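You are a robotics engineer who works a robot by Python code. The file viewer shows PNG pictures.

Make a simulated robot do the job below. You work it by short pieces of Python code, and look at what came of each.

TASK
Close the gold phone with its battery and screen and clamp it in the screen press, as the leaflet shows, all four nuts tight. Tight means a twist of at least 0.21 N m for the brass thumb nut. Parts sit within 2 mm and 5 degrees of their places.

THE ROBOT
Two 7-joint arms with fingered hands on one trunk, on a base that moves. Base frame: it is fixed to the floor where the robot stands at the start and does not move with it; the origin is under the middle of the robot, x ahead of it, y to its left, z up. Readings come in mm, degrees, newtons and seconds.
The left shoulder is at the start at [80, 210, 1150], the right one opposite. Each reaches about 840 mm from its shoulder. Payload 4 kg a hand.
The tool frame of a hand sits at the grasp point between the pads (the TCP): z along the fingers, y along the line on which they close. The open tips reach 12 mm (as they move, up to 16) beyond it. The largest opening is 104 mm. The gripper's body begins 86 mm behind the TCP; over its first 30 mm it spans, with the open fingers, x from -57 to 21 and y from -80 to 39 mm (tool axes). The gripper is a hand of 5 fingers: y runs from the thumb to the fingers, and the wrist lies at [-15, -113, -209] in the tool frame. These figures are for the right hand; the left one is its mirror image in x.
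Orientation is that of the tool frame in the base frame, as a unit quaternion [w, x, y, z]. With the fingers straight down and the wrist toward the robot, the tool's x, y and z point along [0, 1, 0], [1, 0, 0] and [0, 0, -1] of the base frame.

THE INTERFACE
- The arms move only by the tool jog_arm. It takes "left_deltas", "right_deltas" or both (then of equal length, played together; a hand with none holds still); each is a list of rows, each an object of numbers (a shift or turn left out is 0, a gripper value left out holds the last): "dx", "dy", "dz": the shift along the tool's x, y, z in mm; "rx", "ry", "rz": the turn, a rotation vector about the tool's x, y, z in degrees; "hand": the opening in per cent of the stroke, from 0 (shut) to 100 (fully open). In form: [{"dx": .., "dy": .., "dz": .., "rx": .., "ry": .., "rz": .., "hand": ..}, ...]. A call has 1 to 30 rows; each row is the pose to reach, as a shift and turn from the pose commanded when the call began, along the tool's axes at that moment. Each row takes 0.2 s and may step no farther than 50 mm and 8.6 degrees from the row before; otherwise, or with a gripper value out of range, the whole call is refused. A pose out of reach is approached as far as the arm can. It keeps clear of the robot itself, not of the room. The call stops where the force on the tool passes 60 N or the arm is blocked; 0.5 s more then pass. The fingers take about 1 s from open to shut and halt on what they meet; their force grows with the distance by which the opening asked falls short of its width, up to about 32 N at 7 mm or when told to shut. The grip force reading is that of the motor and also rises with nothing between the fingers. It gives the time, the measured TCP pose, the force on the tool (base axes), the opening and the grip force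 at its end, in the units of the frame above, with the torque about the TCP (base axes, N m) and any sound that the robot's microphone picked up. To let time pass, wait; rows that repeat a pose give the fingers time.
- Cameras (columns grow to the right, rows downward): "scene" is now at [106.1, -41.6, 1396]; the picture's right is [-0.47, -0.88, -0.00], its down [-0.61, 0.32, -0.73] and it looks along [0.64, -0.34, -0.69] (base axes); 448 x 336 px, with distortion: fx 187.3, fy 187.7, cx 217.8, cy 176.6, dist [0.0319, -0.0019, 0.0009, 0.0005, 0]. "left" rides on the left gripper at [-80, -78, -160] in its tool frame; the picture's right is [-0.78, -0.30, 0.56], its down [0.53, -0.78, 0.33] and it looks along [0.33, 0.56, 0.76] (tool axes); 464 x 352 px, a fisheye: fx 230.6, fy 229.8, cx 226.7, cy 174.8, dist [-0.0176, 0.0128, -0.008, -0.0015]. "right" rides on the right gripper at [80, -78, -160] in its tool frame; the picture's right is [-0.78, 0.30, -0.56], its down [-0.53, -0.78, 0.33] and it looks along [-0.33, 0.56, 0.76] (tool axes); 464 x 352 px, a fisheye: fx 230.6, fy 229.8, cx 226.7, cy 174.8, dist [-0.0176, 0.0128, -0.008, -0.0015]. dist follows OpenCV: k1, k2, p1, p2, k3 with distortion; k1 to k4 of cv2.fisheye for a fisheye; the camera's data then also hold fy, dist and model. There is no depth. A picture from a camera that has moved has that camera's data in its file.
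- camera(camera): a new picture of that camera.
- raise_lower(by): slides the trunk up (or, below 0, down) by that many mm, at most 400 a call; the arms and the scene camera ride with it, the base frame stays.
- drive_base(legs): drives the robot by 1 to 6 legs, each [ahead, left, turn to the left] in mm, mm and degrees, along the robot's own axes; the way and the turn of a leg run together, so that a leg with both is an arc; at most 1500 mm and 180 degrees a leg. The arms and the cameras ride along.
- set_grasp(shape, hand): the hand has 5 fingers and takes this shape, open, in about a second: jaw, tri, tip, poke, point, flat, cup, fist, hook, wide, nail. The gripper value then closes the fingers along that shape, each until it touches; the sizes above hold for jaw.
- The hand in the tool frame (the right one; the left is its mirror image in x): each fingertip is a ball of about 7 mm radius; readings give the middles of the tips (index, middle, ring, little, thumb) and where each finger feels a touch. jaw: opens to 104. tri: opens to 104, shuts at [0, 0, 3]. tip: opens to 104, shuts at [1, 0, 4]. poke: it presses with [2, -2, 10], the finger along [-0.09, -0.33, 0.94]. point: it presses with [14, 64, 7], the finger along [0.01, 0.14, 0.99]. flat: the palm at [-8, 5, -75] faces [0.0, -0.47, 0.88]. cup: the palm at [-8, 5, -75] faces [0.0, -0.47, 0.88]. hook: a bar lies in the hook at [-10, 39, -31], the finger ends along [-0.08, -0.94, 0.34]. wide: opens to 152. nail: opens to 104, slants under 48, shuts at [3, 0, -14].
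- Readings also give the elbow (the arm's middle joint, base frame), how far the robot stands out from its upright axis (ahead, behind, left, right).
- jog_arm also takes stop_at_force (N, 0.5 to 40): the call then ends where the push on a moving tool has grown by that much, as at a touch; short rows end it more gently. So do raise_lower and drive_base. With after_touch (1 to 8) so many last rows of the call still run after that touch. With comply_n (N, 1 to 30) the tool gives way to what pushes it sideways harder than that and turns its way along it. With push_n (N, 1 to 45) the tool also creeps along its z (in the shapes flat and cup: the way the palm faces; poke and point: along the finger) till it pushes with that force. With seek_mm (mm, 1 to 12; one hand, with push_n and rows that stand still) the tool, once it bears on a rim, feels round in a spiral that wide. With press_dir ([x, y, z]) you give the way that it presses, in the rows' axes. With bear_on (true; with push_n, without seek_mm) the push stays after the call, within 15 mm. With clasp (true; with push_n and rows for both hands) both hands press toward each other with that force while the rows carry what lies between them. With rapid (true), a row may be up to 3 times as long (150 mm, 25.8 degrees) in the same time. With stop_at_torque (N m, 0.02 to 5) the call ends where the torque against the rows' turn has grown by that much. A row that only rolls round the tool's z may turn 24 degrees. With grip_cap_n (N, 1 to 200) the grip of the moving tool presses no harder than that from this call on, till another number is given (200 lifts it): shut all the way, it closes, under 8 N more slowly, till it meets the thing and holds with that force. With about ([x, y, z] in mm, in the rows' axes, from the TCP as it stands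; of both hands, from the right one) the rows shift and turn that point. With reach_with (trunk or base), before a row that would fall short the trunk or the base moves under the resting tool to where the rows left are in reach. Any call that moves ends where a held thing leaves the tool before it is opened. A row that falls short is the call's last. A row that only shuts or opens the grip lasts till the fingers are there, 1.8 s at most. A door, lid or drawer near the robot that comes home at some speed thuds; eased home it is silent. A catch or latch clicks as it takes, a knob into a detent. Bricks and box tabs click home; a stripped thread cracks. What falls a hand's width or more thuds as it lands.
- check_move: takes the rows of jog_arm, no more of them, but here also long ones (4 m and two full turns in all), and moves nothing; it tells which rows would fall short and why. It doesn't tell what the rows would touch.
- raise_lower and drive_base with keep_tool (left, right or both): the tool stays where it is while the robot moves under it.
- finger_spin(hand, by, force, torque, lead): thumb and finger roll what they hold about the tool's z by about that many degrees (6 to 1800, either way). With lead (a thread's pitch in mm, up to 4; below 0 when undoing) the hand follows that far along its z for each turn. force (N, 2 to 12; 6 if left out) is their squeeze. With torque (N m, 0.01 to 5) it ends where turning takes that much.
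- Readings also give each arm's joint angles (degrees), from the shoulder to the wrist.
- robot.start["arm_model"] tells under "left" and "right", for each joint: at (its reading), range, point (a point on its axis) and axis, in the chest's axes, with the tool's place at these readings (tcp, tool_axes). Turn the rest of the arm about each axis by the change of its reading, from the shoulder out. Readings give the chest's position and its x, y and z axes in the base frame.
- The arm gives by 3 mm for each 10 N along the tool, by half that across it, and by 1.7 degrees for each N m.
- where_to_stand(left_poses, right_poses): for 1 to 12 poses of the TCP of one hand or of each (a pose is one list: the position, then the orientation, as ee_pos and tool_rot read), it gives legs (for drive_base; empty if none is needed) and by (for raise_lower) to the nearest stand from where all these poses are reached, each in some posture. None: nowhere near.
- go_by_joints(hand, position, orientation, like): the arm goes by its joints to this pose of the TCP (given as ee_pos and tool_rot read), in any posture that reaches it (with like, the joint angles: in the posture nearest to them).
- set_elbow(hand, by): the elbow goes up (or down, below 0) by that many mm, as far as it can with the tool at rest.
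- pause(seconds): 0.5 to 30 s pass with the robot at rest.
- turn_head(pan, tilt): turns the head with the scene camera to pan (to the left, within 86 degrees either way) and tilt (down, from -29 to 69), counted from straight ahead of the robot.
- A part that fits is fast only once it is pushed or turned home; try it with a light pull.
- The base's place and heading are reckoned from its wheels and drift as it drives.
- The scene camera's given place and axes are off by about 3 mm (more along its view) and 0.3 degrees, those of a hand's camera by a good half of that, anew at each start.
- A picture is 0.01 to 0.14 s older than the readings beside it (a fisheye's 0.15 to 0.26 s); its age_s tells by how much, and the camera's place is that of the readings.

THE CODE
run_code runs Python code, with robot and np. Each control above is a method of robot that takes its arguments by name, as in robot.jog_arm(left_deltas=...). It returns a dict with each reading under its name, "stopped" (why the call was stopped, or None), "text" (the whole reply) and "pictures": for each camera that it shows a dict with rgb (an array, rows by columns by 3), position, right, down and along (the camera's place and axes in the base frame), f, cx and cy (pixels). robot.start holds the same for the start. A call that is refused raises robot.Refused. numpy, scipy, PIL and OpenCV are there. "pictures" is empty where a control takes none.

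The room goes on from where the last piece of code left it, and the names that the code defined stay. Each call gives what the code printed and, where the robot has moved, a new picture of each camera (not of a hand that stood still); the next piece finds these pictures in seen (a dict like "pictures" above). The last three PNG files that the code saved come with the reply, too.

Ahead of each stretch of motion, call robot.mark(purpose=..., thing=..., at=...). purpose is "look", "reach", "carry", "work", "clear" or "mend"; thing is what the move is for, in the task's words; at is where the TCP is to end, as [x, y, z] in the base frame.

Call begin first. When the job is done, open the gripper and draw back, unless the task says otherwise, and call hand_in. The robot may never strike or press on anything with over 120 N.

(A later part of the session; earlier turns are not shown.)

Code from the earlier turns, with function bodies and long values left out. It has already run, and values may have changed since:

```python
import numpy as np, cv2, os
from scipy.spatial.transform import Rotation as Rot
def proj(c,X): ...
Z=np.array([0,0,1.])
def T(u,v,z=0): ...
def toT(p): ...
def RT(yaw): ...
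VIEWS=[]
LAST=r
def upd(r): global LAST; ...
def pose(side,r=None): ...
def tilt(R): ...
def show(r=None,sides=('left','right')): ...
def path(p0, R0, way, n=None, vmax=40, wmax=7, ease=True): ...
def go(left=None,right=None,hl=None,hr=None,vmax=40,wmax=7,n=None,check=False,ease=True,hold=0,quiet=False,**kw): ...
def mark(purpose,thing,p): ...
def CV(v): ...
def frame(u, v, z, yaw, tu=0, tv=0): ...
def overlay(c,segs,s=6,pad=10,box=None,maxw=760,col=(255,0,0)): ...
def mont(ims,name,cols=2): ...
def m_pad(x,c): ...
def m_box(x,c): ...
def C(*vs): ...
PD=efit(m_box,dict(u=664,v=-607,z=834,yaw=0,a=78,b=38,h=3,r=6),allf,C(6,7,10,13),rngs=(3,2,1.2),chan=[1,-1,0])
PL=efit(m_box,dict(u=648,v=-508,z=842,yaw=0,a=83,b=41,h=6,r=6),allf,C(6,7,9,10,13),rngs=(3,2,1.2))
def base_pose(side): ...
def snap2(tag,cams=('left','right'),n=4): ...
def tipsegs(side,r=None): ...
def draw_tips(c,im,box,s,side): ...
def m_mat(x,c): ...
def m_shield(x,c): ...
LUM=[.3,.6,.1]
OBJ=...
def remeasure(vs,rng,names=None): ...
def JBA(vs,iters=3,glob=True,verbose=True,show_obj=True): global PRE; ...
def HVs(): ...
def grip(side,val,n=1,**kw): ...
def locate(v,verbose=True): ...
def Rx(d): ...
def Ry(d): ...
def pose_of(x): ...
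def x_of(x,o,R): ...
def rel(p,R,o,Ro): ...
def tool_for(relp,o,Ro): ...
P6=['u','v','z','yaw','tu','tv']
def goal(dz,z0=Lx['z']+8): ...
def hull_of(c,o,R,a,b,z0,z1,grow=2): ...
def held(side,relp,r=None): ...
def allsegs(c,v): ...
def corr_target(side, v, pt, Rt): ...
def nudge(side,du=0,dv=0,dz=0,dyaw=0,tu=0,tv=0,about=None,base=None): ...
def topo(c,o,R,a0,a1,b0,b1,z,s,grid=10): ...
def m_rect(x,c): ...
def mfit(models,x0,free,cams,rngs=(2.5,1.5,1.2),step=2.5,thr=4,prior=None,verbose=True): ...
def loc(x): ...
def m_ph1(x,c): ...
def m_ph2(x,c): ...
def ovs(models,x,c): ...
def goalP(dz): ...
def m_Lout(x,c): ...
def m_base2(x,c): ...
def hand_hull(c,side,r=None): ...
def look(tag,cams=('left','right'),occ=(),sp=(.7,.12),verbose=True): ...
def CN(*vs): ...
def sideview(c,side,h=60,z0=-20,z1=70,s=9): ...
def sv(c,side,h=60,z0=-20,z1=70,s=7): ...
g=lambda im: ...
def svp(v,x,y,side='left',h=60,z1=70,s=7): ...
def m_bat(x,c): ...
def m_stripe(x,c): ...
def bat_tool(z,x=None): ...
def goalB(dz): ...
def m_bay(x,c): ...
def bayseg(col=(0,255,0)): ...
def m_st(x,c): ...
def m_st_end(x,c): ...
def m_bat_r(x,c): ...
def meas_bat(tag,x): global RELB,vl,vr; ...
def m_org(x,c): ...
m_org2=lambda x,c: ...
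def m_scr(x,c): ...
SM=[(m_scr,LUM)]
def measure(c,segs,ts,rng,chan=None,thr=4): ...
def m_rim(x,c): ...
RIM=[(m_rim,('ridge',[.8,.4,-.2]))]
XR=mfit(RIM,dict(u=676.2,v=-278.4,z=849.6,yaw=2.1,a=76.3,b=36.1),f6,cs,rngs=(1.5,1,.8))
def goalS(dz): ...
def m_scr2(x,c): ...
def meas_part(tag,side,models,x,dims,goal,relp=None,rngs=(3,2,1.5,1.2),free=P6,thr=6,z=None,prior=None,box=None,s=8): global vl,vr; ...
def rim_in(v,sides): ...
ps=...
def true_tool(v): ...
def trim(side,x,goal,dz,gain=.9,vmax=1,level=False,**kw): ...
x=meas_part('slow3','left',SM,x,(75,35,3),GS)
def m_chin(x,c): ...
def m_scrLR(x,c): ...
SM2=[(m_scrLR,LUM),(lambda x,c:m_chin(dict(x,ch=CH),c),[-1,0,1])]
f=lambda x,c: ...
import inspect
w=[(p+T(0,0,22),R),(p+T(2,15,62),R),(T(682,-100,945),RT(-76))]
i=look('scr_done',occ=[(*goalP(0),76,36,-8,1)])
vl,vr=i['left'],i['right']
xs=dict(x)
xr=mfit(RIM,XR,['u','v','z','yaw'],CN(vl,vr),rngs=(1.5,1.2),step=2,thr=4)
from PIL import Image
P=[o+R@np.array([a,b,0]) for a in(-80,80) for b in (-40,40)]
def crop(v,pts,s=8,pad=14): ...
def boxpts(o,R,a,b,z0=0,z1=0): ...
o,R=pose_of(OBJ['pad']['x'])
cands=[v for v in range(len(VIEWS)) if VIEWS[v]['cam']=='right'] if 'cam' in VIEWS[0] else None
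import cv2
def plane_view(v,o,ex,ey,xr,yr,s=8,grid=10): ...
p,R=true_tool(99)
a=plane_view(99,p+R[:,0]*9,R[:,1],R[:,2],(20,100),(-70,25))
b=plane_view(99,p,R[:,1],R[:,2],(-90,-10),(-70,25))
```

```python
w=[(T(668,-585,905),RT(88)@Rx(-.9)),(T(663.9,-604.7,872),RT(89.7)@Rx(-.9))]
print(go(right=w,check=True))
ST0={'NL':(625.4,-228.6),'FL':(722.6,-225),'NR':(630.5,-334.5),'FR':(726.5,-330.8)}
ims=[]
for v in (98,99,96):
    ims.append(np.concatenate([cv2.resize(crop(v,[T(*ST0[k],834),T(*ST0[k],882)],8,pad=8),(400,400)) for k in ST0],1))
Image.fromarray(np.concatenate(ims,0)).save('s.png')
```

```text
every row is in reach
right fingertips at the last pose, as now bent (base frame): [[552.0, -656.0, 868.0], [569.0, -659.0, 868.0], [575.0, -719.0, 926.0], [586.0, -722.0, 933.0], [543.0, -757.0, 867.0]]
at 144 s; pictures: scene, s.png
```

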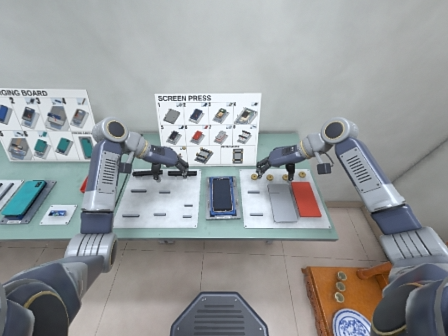

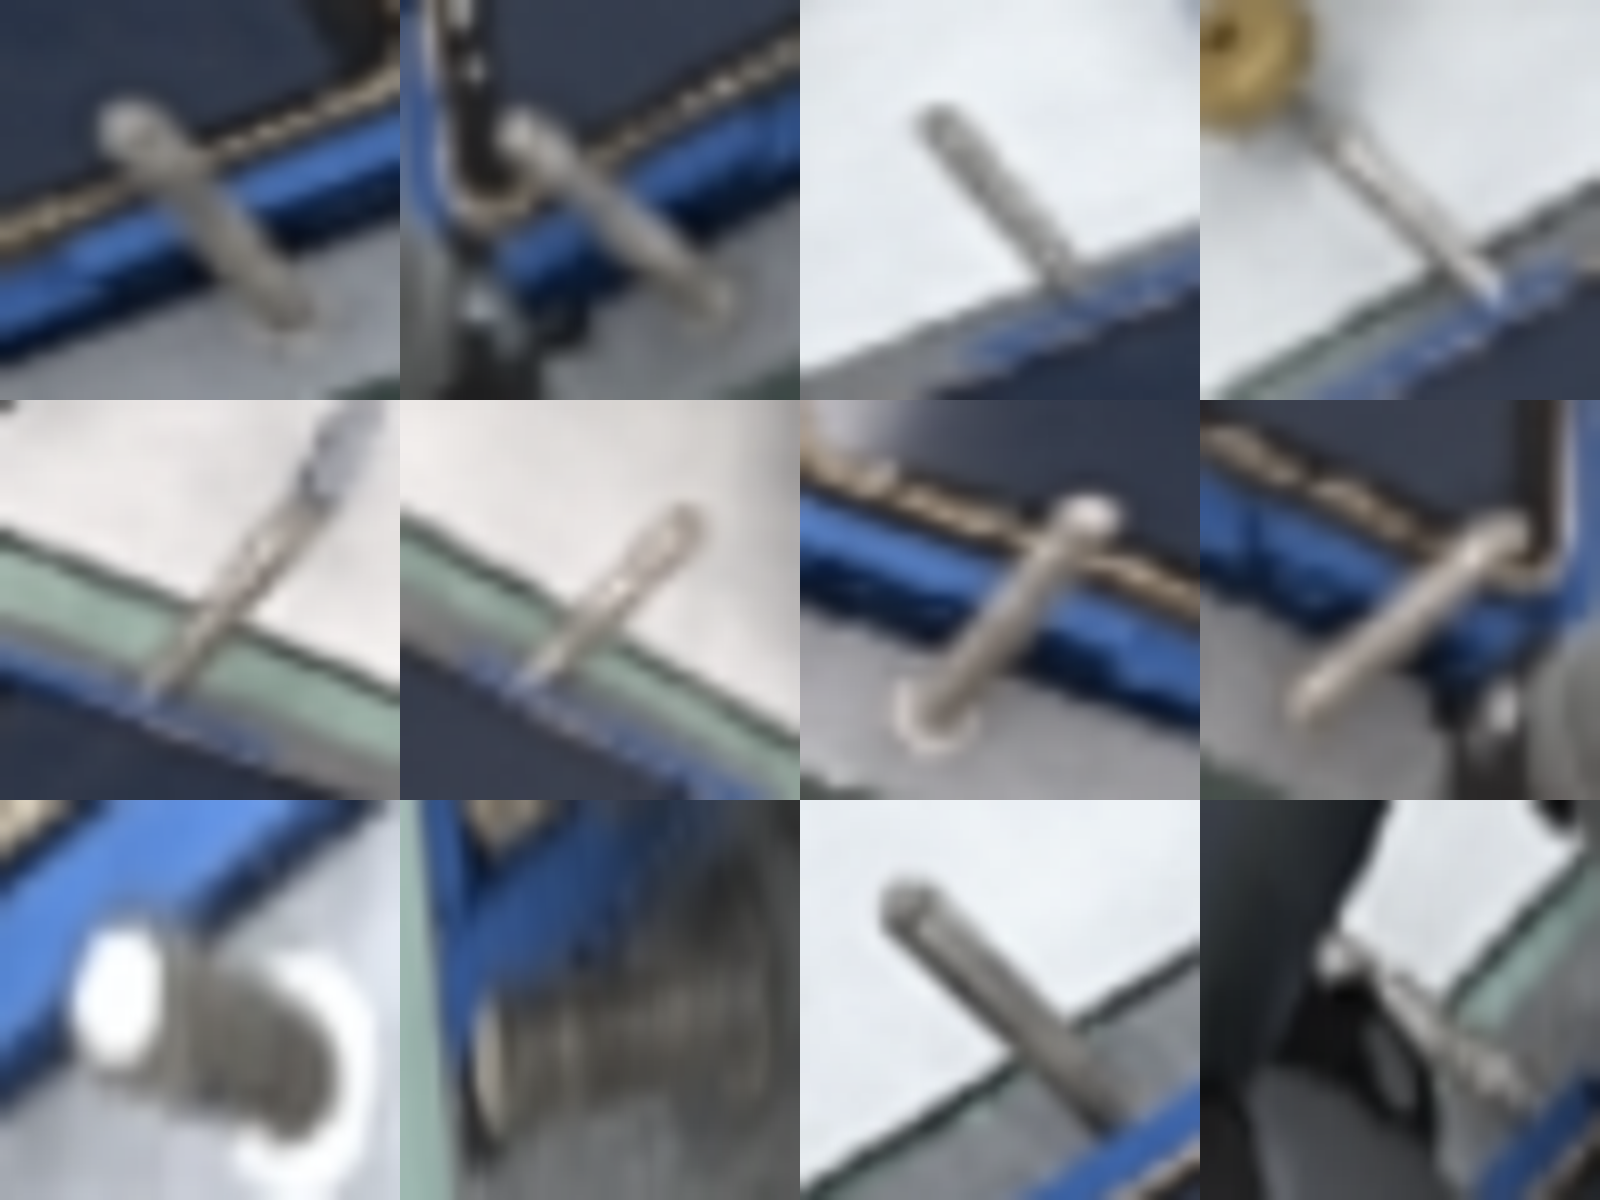

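```python
def m_stud(x,c):
    o=T(x['u'],x['v'],0); d=o-c['position']; d[2]=0; d/=np.linalg.norm(d); n=np.cross(Z,d)
    return [(o+s*x['r']*n+Z*x.get('z0',858),o+s*x['r']*n+Z*x.get('z1',875)) for s in(-1,1)]
vs=[v for v in range(30,len(VIEWS)) if VIEWS[v]['cam']!='scene']
print([(v,VIEWS[v]['tag']) for v in vs])
STF={}
for k in ST0:
    # keep views in which both flanks are measured
    good=[]
    for v in vs:
        c=CN(v)[0]; x0=dict(u=ST0[k][0],v=ST0[k][1],r=2.6)
        segs=m_stud(x0,c); ts=[np.linspace(.05,.95,6)]*2
        m=measure(c,segs,ts,2,LUM,8)
        if len(m) and min((m[:,0]==0).sum(),(m[:,0]==1).sum())>=4: good.append(v)
    STF[k]=mfit([(m_stud,LUM)],x0,['u','v','r'],CN(*good),rngs=(2,1.5,1.2),step=1.5,thr=8,verbose=False)
    print(k,len(good),{a:round(b,2) for a,b in STF[k].items()})
A=np.array([[STF[k]['u'],STF[k]['v']] for k in ST0]); print(A.mean(0))
Rb=Rot.from_euler('z',2.4,degrees=True).as_matrix()[:2,:2]
print((A-A.mean(0))@Rb)
```

```text
[(30, 'mdown'), (31, 'mdown'), (32, 'mdown2'), (33, 'mdown2'), (34, 'mset'), (35, 'mset'), (36, 'phover'), (37, 'phover'), (38, 'pdown'), (39, 'plift'), (40, 'plift'), (41, 'pover'), (42, 'pover'), (43, 'plow'), (44, 'plow'), (45, 'pdown2'), (46, 'pdown2'), (47, 'pset'), (48, 'pset'), (49, 'bhover'), (50, 'bhover'), (51, 'bhover2'), (52, 'bhover2'), (53, 'btouch'), (54, 'btouch2'), (55, 'btouch3'), (56, 'btouch4'), (57, 'btouch4'), (58, 'bpushed'), (59, 'bpushed'), (60, 'bover'), (61, 'bover'), (62, 'bover2'), (63, 'bdown'), (64, 'bgrip'), (65, 'blift'), (66, 'blift2'), (67, 'bback'), (68, 'blift3'), (69, 'bcarry'), (70, 'bcarry'), (71, 'blow'), (72, 'blow'), (73, 'blow2'), (74, 'blow2'), (75, 'bdown2'), (76, 'bdown2'), (77, 'bdown3'), (78, 'bdown3'), (79, 'bset'), (80, 'bset'), (81, 'shover'), (82, 'shover'),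 (83, 'sdown'), (84, 'sdown2'), (85, 'slift'), (86, 'sover'), (87, 'sover'), (88, 'slow'), (89, 'slow'), (90, 'slow2'), (91, 'slow2'), (92, 'slow3'), (93, 'slow3'), (94, 'scr_last'), (95, 'scr_last'), (96, 'scr_rel'), (97, 'scr_rel'), (98, 'scr_done'), (99, 'scr_done')]
NL 42 {'u': 626.13, 'v': -228.23, 'r': 3.01}
FL 23 {'u': 721.86, 'v': -223.36, 'r': 2.43}
NR 54 {'u': 630.59, 'v': -334.69, 'r': 2.9}
FR 21 {'u': 725.16, 'v': -331.85, 'r': 2.09}
[ 675.9 -279.5]
[[-47.6  53.3]
 [ 48.2  54.2]
 [-47.6 -53.2]
 [ 47.  -54.3]]
at 144 s; pictures: none, as the robot has not moved
```

```python
CB=np.array([676.45,-279.4]); YB=2.4
ST={k:CB+Rb@np.array(d) for k,d in dict(NL=(-48,53.25),FL=(48,53.25),NR=(-48,-53.25),FR=(48,-53.25)).items()}; print(ST)
w=[(T(668,-580,908),RT(87)@Rx(-.9)),(T(663.9,-604.7,868),RT(89.7)@Rx(-.9))]
mark('reach','red pad',T(663.9,-604.7,840))
r=go(right=w,hr=78,vmax=32,hold=2)
print(r['right_fingertips'])
i=look('padhover'); vl,vr=i['left'],i['right']
Image.fromarray(CV(vr)['rgb']).resize((1392,1056),Image.LANCZOS).save('b.png')
```

```text
{'NL': array([ 626.3, -228.2]), 'FL': array([ 722.2, -224.2]), 'NR': array([ 630.7, -334.6]), 'FR': array([ 726.6, -330.6])}
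t 146.4 stopped None {}
  right T [ 661.8 -604.   866.9] yaw 89.78 tilt [-0.21, 1.13] F [-0.2 -0.1  0.2] M [-0.01, 0.01, 0.01] gap 80.9 grip 0.1 q [55.6, 55.8, -62.5, 54.8, 84.8, -94.9, -97.2]
[[8.9, 47.3, 4.1], [-7.7, 46.0, 4.2], [-24.9, -7.5, -55.6], [-35.2, -7.9, -61.0], [-0.3, -47.7, 2.4]]
100 left padhover dT [-0.37, -0.1, -0.4] [0.07, 0.07, -0.01] sd [0.36, 0.2, 0.29] 238 0.11
101 right padhover dT [-0.49, -0.92, -0.63] [0.04, -0.02, -0.06] sd [0.23, 0.14, 0.26] 257 0.12
at 146 s; pictures: scene, right, b.png
```

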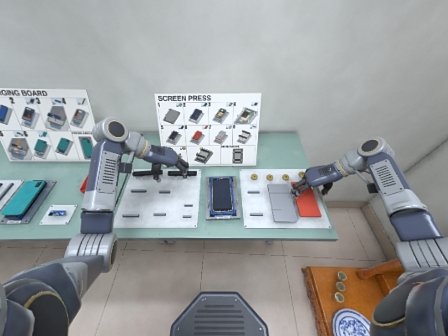

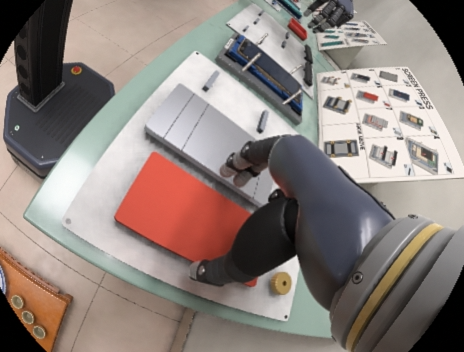

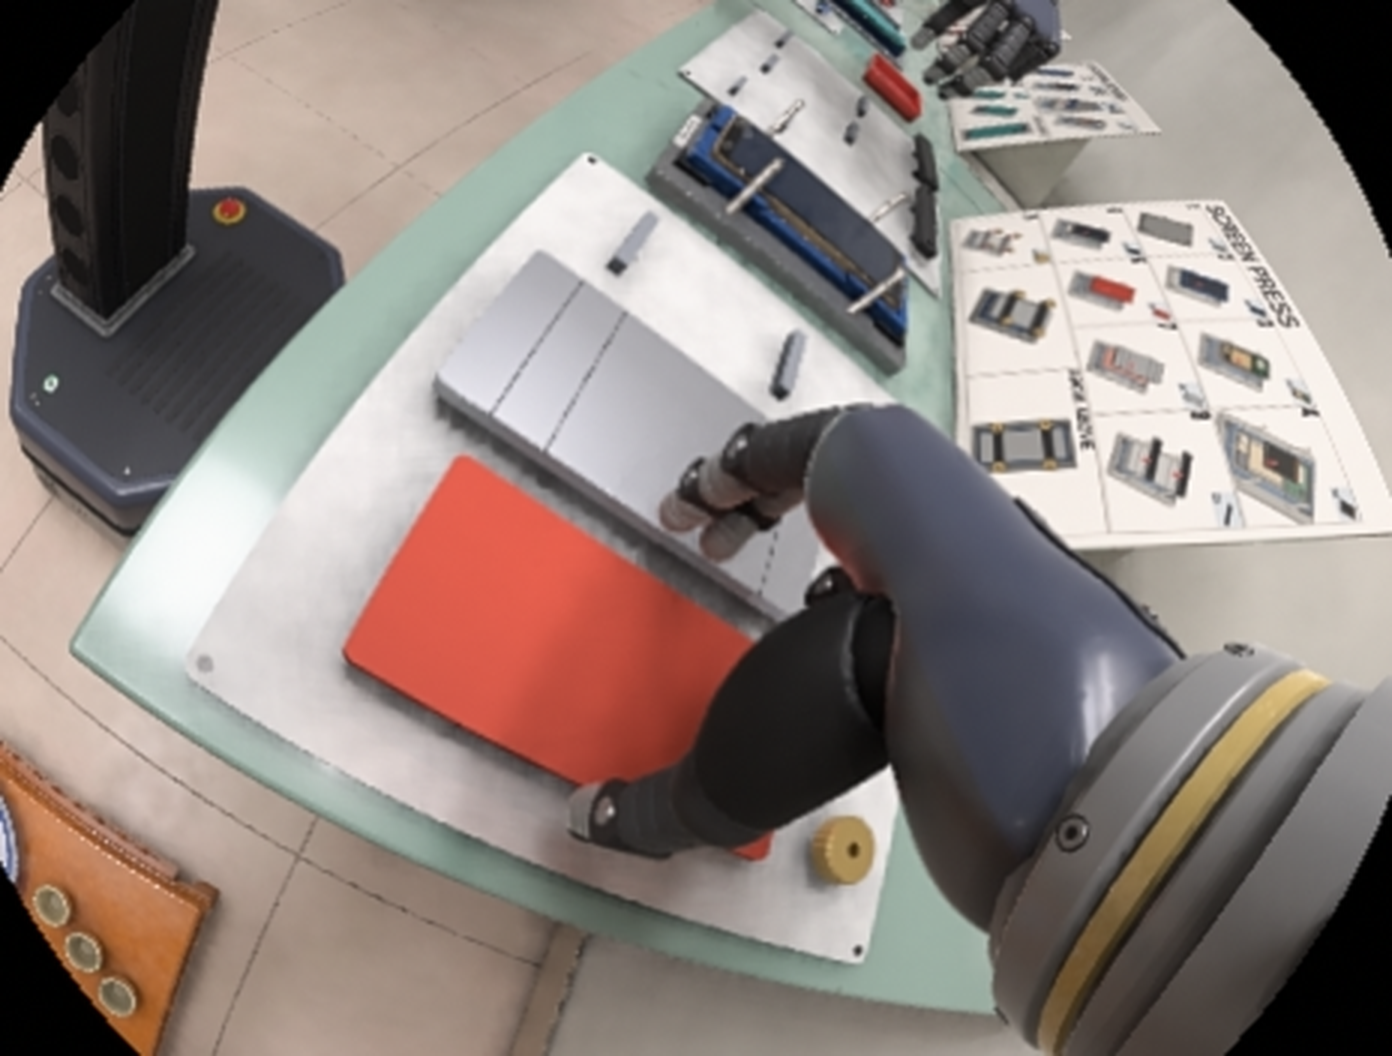

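```python
RED=[1,-.5,-.5]
pd=dict(PD); pd['h']=4
vsP=[v for v in (101,99,97,93,96,92,89,87,78,76,74,72,44,42,37,33,31)]
pd=mfit([(m_box,RED)],pd,['u','v','z','yaw','a','b','h'],CN(*vsP),rngs=(3,2,1.5),step=2,thr=6)
pl=dict(PL); pl['h']=8
pl=mfit([(m_box,LUM)],pl,['u','v','z','yaw','a','b','h'],CN(*vsP),rngs=(3,2,1.5),step=2,thr=6)
plt_=mfit([(m_pad,LUM)],pl,['u','v','z','yaw','a','b'],CN(*vsP),rngs=(2,1.5),step=2,thr=6)
c=CV(101)
mont([overlay(c,ovs([(m_box,0)],pd,c)+ovs([(m_pad,0)],pd,c),6,pad=14,maxw=1000),overlay(c,ovs([(m_box,0)],pl,c)+ovs([(m_pad,0)],plt_,c),6,pad=14,maxw=1000)],'s.png')
p,R=true_tool(101); print(toT(p),[toT(p+R@np.array(t)) for t in np.array(LAST['right_fingertips'])[[0,1,4]]])
```

```text
{'u': 663.84, 'v': -604.7, 'z': 838.47, 'yaw': -0.33, 'a': 78.05, 'b': 38.03, 'h': 1.85} [(125, 0.1), (93, 0.04), (93, 0.04), (93, 0.04), (88, 0.11), (88, 0.13), (93, 0.05), (93, 0.04), (93, 0.03), (93, 0.03), (93, 0.03), (93, 0.04), 0, 0, 0, (91, 0.05), (91, 0.05)]
{'u': 646.83, 'v': -508.94, 'z': 841.74, 'yaw': -0.11, 'a': 82.16, 'b': 41.22, 'h': 8.22} [(116, 0.16), (135, 0.14), (138, 0.12), (137, 0.15), (121, 0.14), (121, 0.11), (137, 0.15), (137, 0.13), (139, 0.12), (140, 0.15), (141, 0.12), (139, 0.11), 0, 0, (126, 0.22), (128, 0.18), (131, 0.17)]
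{'u': 646.94, 'v': -508.92, 'z': 841.35, 'yaw': -0.09, 'a': 82.29, 'b': 41.3} [(111, 0.1), (135, 0.14), (138, 0.12), (137, 0.14), (114, 0.27), (114, 0.29), (136, 0.14), (137, 0.13), (139, 0.11), (139, 0.14), (141, 0.12), (139, 0.1), 0, 0, (125, 0.27), (128, 0.17), (131, 0.16)]
[ 661.6 -604.9  866.8] [array([ 653. , -557.5,  863.6]), array([ 669.6, -558.9,  863.4]), array([ 661.7, -652.5,  863.6])]
at 146 s; pictures: s.png
```

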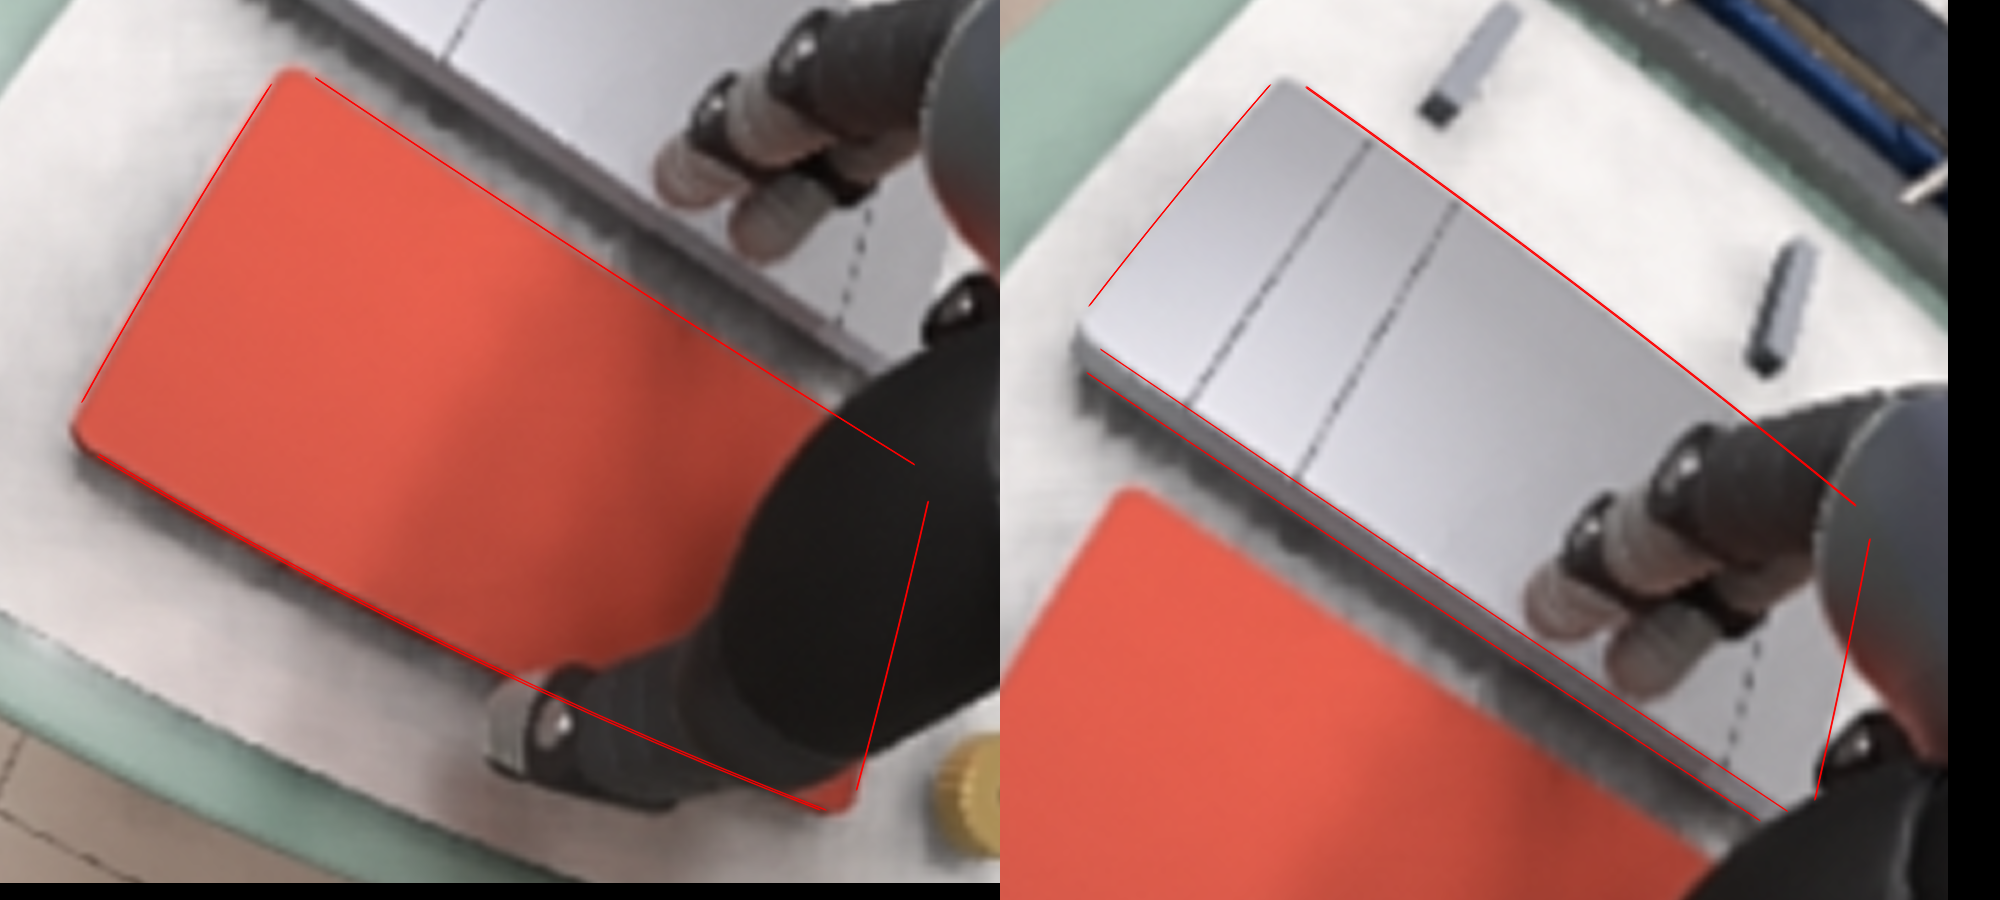

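```python
OBJ['pad']['x'].update({k:pd[k] for k in ('u','v','z','yaw','a','b')}); OBJ['pad']['v1']=len(VIEWS)-1
pt,Rt=corr_target('right',101,T(663.8,-605.0,839.2),RT(89.67)@Rx(-.9))
p,R=pose('right')
w=[(pt+T(0,0,14),Rt),(pt,Rt)]
r=go(right=w,vmax=5,hold=2,stop_at_force=6)
i=look('paddown',cams=('right',)); vr=i['right']
p,R=true_tool(vr); print(toT(p),[toT(p+R@np.array(t)) for t in np.array(LAST['right_fingertips'])[[0,1,4]]],{k:v for k,v in r.items() if 'touch' in k})
x=mfit([(m_box,RED)],pd,['u','v','yaw'],CN(vr),rngs=(3,2,1.5),step=2,thr=6)
Image.fromarray(crop(vr,boxpts(*pose_of(pd),80,60),5)).save('s.png')
```

```text
t 148.7 stopped None {}
  right T [ 663.8 -605.3  839. ] yaw 89.55 tilt [-0.2, 1.02] F [-0.9 -1.3  1.5] M [0.02, 0.01, -0.03] gap 80.8 grip 0.1 q [54.2, 55.0, -64.0, 50.2, 85.1, -91.9, -100.9]
102 right paddown dT [-0.47, 0.08, -0.51] [-0.1, 0.01, -0.08] sd [0.25, 0.44, 0.3] 194 0.1
[ 664.3 -605.4  840.2] [array([ 655.7, -558. ,  836.9]), array([ 673.7, -558.5,  836.6]), array([ 664.3, -653. ,  836.9])] {'right_touch': [None, [-8.6, 58.1, -0.8], None, None, None]}
{'u': 663.96, 'v': -604.42, 'z': 838.47, 'yaw': -0.39} [(139, 0.11)]
at 149 s; pictures: scene, right, s.png
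```

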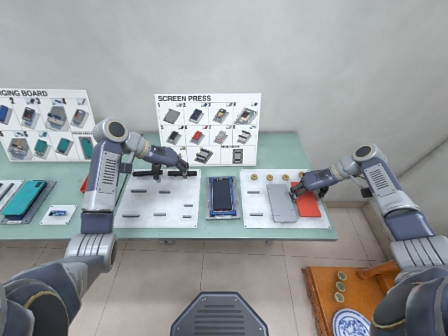

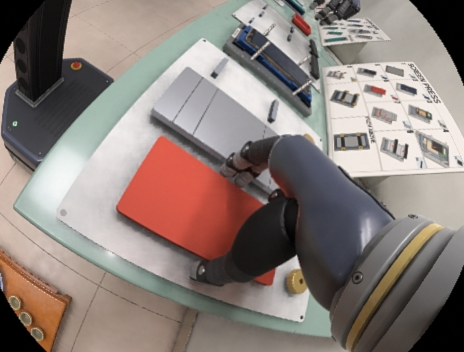

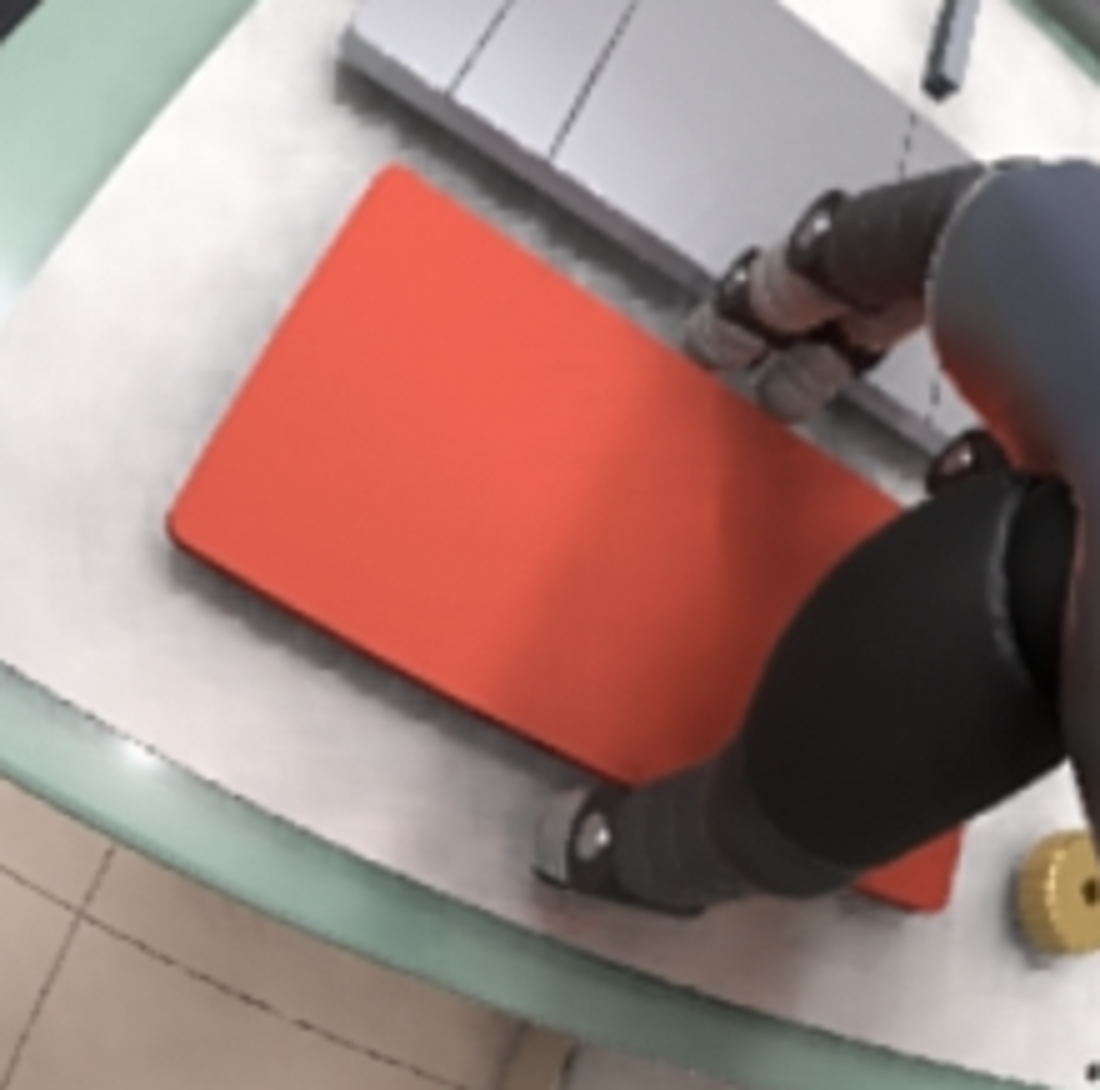

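```python
r=upd(robot.jog_arm(right_deltas=[{'dz':.7,'hand':75},{'dz':1.4,'hand':72},{'dz':1.4,'hand':55}],grip_cap_n=9)); show(r,('right',)); print(r['right_fingertips'],r['right_touch'])
```

```text
t 150.0 stopped None {}
  right T [ 665.2 -605.4  838. ] yaw 89.78 tilt [-0.2, 1.02] F [-0.7  0.3  1.5] M [0.04, 0.01, -0.01] gap 76.8 grip 9.2 q [54.1, 54.9, -64.0, 50.0, 85.0, -91.8, -101.1]
[[8.0, 45.0, 4.5], [-8.9, 45.0, 3.9], [-25.3, -7.0, -61.6], [-35.9, -6.9, -67.9], [0.6, -41.6, 4.0]] [[7.9, 40.6, 4.7], [-9.5, 39.7, 3.8], None, None, [-0.9, -36.0, 4.5]]
at 150 s; pictures: scene, right
```

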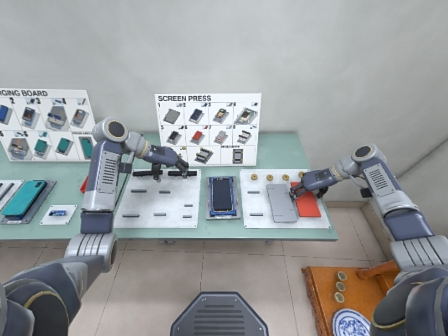

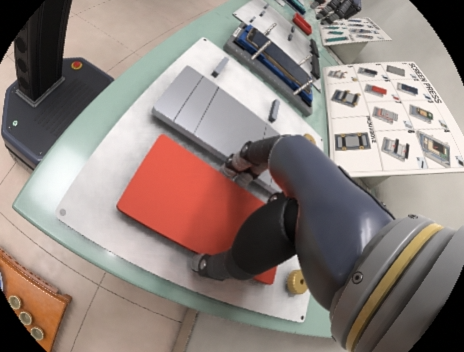

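```python
p,R=pose('right')
mark('carry','red pad',T(676.5,-279,854))
r=go(right=[(p+T(0,-1,20),R)],vmax=5,hold=2)
print(r['right_fingertips'],r['right_touch'])
i=look('padlift',cams=('right',),occ=[(*frame(664,-604,858,0),80,40,-5,0)]); vr=i['right']
pd.update(h=2,tu=0,tv=0); x0=dict(pd); x0.update(z=pd['z']+20,v=pd['v']-.5)
x=mfit([(m_box,RED)],x0,P6,CN(vr),rngs=(4,3,2,1.5),step=2,thr=6)
relp=rel(*true_tool(vr),*pose_of(x)); print(relp)
c=CV(vr); mont([overlay(c,ovs([(m_box,0)],x,c),6,pad=14,maxw=1000)],'s.png')
```

```text
t 151.9 stopped None {}
  right T [ 664.  -605.4  857.5] yaw 89.66 tilt [-0.2, 1.02] F [ 0.3 -0.  -0.9] M [0.03, -0.01, -0.01] gap 75.9 grip 8.8 q [54.9, 55.9, -63.2, 52.7, 85.2, -93.7, -98.7]
[[9.3, 44.8, 4.1], [-8.9, 45.0, 3.9], [-24.2, -4.6, -66.0], [-36.5, -4.3, -70.4], [0.6, -41.6, 4.0]] [[7.9, 39.6, 3.8], [-8.7, 40.2, 3.9], None, None, [-0.9, -35.9, 4.5]]
103 right padlift dT [-0.15, -0.37, -0.01] [0.01, -0.04, -0.14] sd [0.28, 0.43, 0.31] 193 0.11
{'u': 663.64, 'v': -604.23, 'z': 858.21, 'yaw': -0.21, 'tu': 0.35, 'tv': 1.57} [(140, 0.06)]
(array([ 0.5,  1.3, -0.1]), array([[-1.,  0., -0.],
       [ 0.,  1.,  0.],
       [ 0.,  0., -1.]]))
at 152 s; pictures: scene, right, s.png
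```

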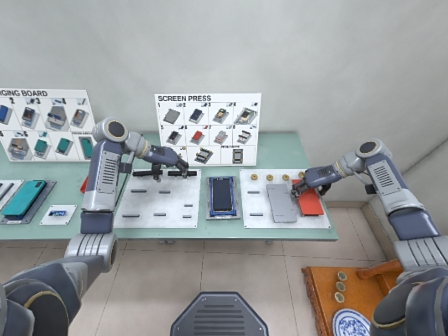

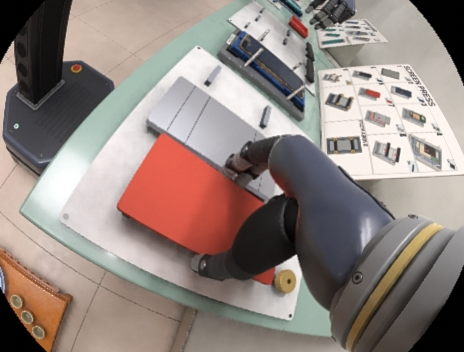

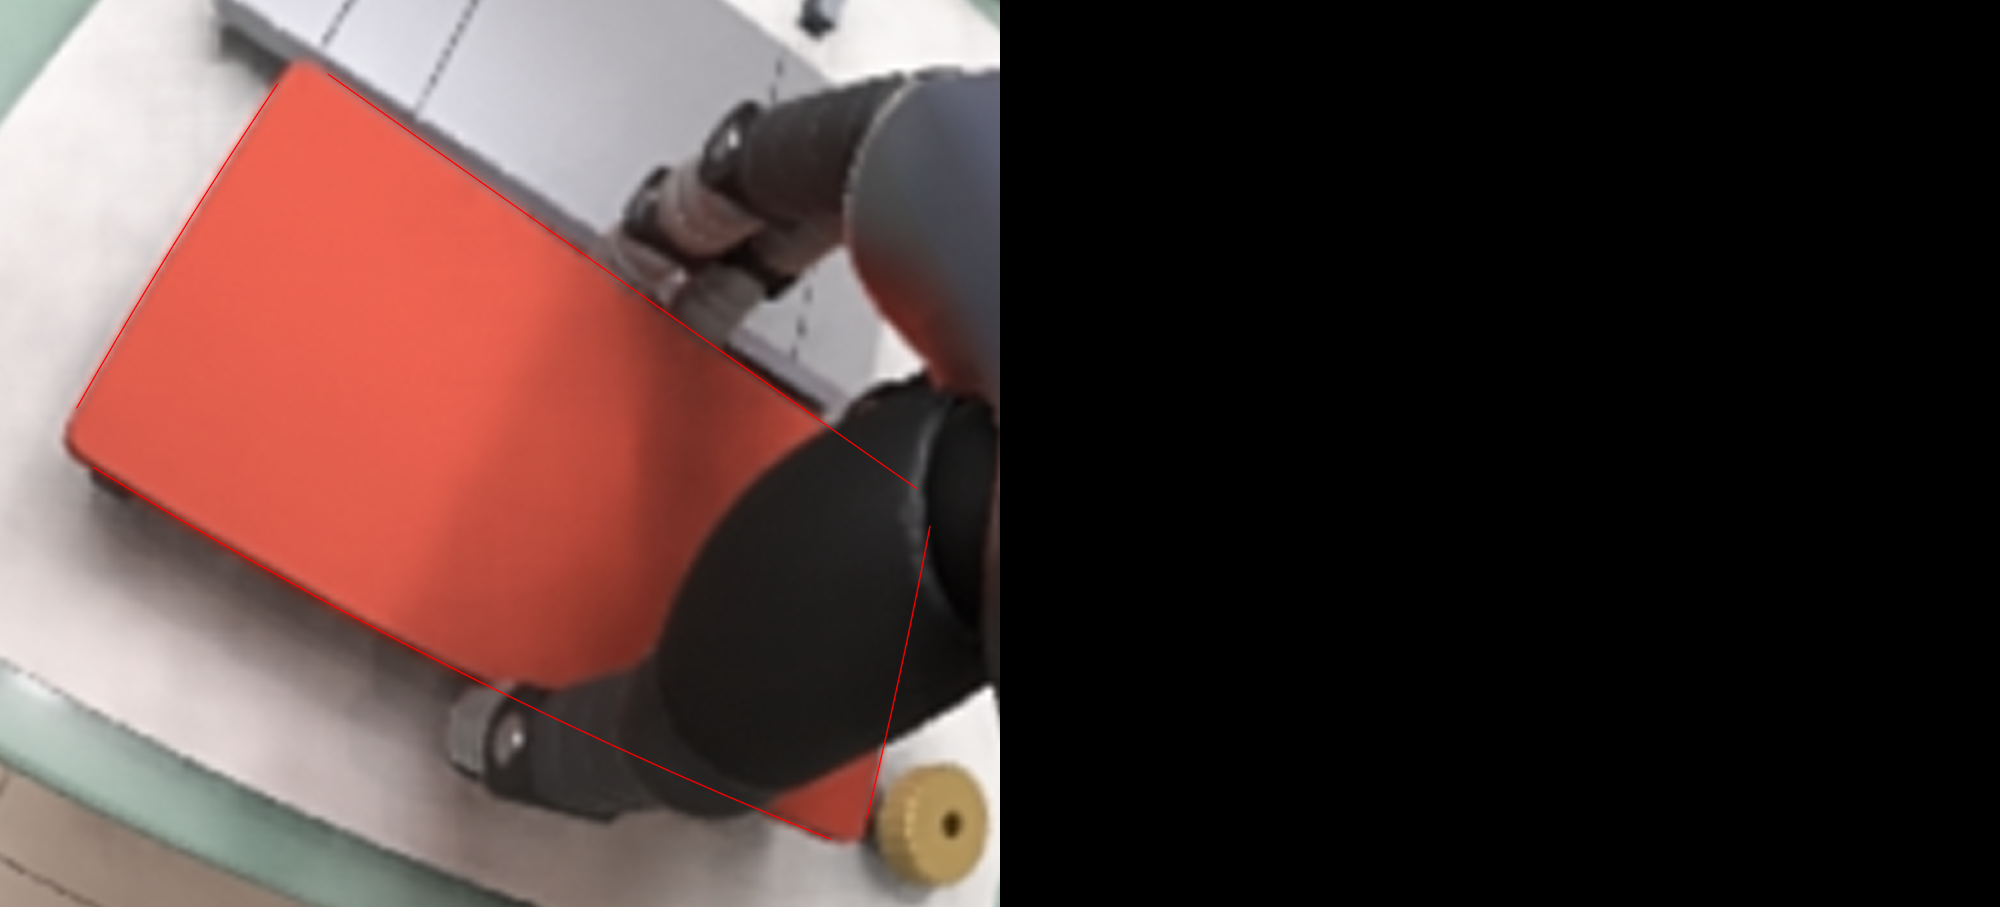

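```python
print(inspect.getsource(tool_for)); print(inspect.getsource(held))
GP=(676.45,-278.8,2.4)
def gpad(dz): return frame(GP[0],GP[1],855.5+dz,GP[2])
p,R=pose('right')
t1=tool_for(*gpad(50),relp); t2=tool_for(*gpad(14),relp)
print(toT(t1[0]),toT(t2[0]),tilt(t2[1]))
mid=(T(668,-560,900),R)
w=[mid,(t1[0]+T(0,-60,2),t1[1]),(t1[0]+T(0,-4,-2),t1[1]),(t2[0]+T(0,0,16),t2[1]),t2]
print(go(right=w,check=True))
ps=path(p,R,w,None,26,7,True); print(len(ps)); print(np.round([toT(a[0]) for a in ps],0).tolist())
```

```text
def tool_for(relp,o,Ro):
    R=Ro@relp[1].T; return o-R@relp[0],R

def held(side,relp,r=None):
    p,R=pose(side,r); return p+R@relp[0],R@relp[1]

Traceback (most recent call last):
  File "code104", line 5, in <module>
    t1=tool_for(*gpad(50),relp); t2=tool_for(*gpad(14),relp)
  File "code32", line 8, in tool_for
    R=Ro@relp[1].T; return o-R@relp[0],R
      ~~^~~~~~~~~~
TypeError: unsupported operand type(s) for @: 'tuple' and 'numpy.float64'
at 152 s; pictures: none, as the robot has not moved
```

```python
t1=tool_for(relp,*gpad(50)); t2=tool_for(relp,*gpad(14))
print(toT(t1[0]),toT(t2[0]),tilt(t2[1]))
mid=(T(668,-560,900),R)
w=[mid,(t1[0]+T(0,-60,2),t1[1]),(t1[0]+T(0,-3,-2),t1[1]),(t2[0]+T(0,0,16),t2[1]),t2]
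print(go(right=w,check=True,vmax=26))
ps=path(p,R,w,None,26,7,True); print(len(ps)); print(np.round([toT(a[0]) for a in ps],0).tolist())
```

```text
[ 677.  -280.1  905.4] [ 677.  -280.1  869.4] [1.4 0.6]
every row is in reach
right fingertips at the last pose, as now bent (base frame): [[618.0, -344.0, 866.0], [636.0, -346.0, 866.0], [643.0, -398.0, 936.0], [655.0, -400.0, 941.0], [616.0, -431.0, 865.0]]
17
[[665.0, -599.0, 863.0], [666.0, -585.0, 877.0], [667.0, -567.0, 894.0], [669.0, -545.0, 901.0], [670.0, -520.0, 901.0], [671.0, -495.0, 902.0], [672.0, -471.0, 903.0], [673.0, -446.0, 904.0], [674.0, -421.0, 905.0], [675.0, -397.0, 905.0], [676.0, -372.0, 906.0], [677.0, -347.0, 907.0], [677.0, -323.0, 906.0], [677.0, -298.0, 904.0], [677.0, -282.0, 894.0], [677.0, -280.0, 877.0], [677.0, -280.0, 869.0]]
at 152 s; pictures: scene
```

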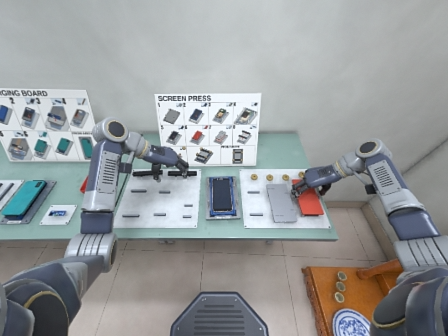

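```python
r=go(right=w,vmax=26,hold=2)
PM=[(m_box,RED)]
x=meas_part('padover','right',PM,x,(78,38,5),GP,relp=relp,s=7)
```

```text
t 156.0 stopped None {}
  right T [ 678.6 -279.3  869.2] yaw 92.32 tilt [1.57, 0.39] F [ 0.8  0.9 -0.1] M [0.03, 0.03, -0.02] gap 75.9 grip 9.5 q [23.0, 51.4, -67.1, 68.9, 77.0, -71.5, -60.5]
104 left padover dT [0.67, 0.33, -0.18] [0.11, -0.08, -0.11] sd [0.39, 0.26, 0.29] 181 0.08
105 right padover dT [0.4, 0.84, -1.03] [-0.06, 0.04, -0.05] sd [0.26, 0.15, 0.27] 230 0.08
{'u': 676.81, 'v': -277.12, 'z': 869.46, 'yaw': 2.15, 'tu': 0.04, 'tv': -0.61} [(57, 0.15), (139, 0.13)]
  tool [ 677.8 -278.5  870. ] part in tool [0.9 1.4 0.5] err u,v,yaw 0.36 1.68 -0.25
at 156 s; pictures: scene, right, s.png
```

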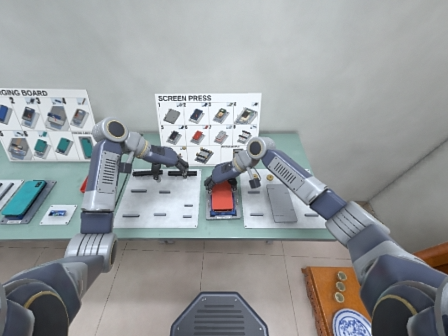

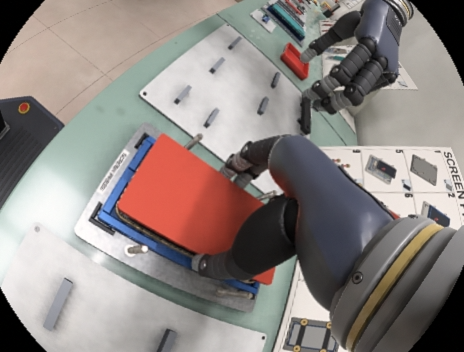

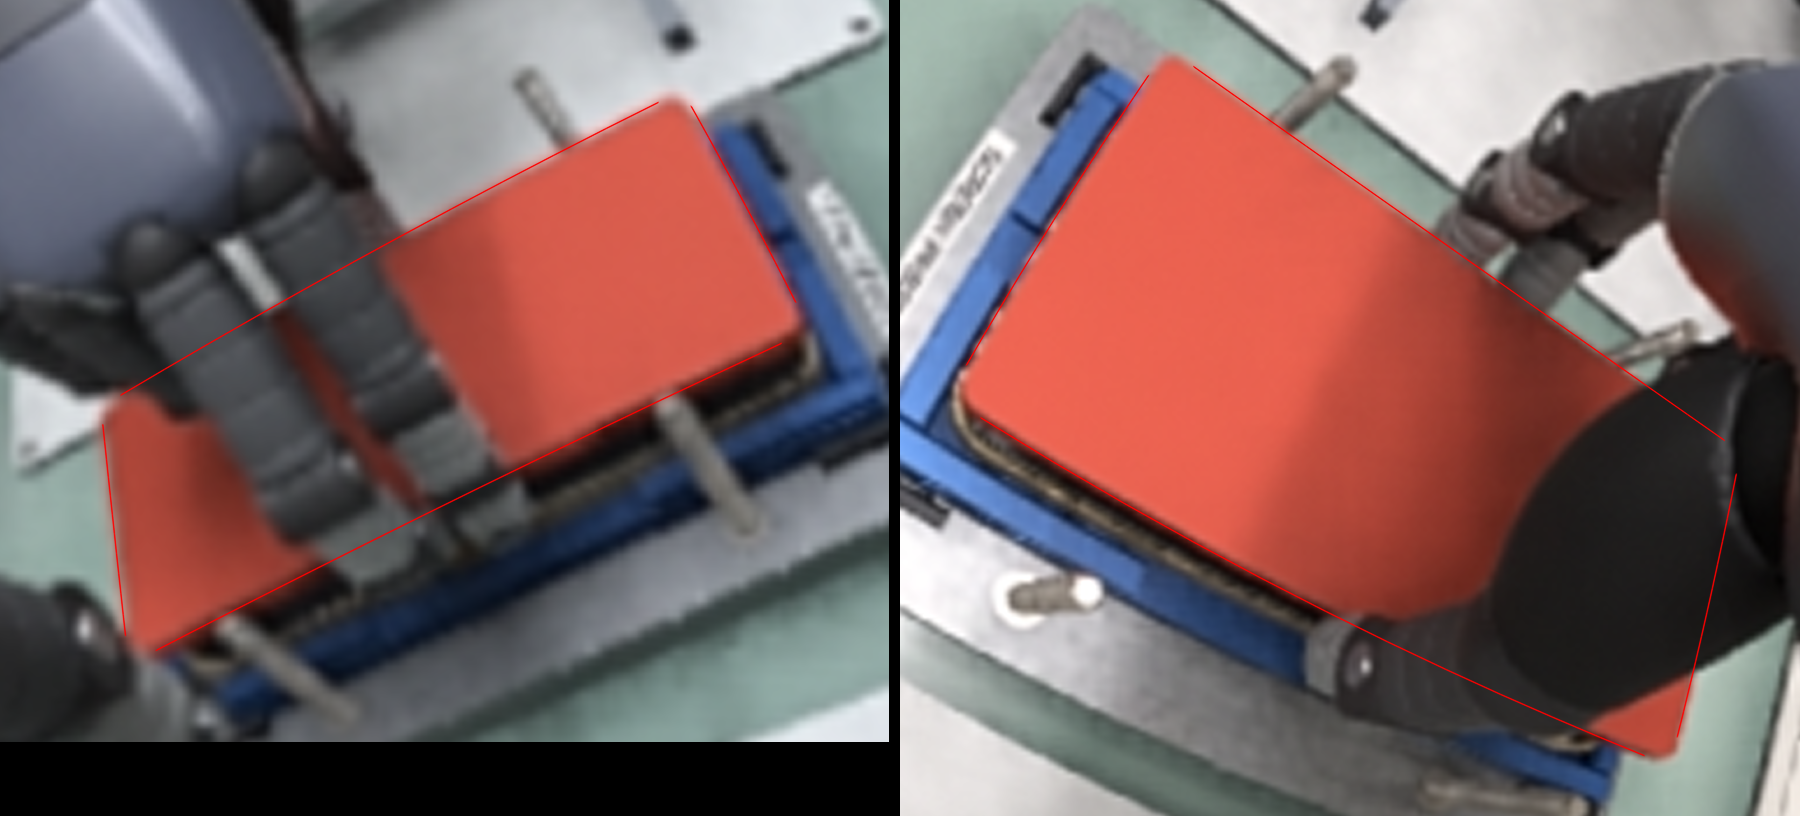

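```python
r=trim('right',x,GP,-12,gain=1,vmax=4,level=True)
x=meas_part('padlow','right',PM,x,(78,38,5),GP,s=7)
```

```text
t 157.9 stopped None {}
  right T [ 676.9 -280.5  859.3] yaw 92.20 tilt [1.23, 0.36] F [-0.9 -0.1  0.3] M [-0.04, -0.02, -0.01] gap 75.8 grip 9.2 q [22.7, 50.5, -67.1, 67.2, 77.0, -71.0, -62.0]
106 left padlow dT [0.78, 0.26, -0.25] [0.11, -0.08, -0.1] sd [0.39, 0.26, 0.29] 179 0.09
107 right padlow dT [-0.89, -0.36, -0.43] [0.01, 0.09, -0.03] sd [0.24, 0.13, 0.25] 248 0.12
{'u': 676.19, 'v': -279.44, 'z': 857.68, 'yaw': 1.56, 'tu': -0.03, 'tv': -0.08} [(53, 0.12), (141, 0.13)]
  tool [ 677.3 -280.6  857.8] part in tool [1.  1.2 0.1] err u,v,yaw -0.26 -0.64 -0.84
at 158 s; pictures: scene, right, s.png
```

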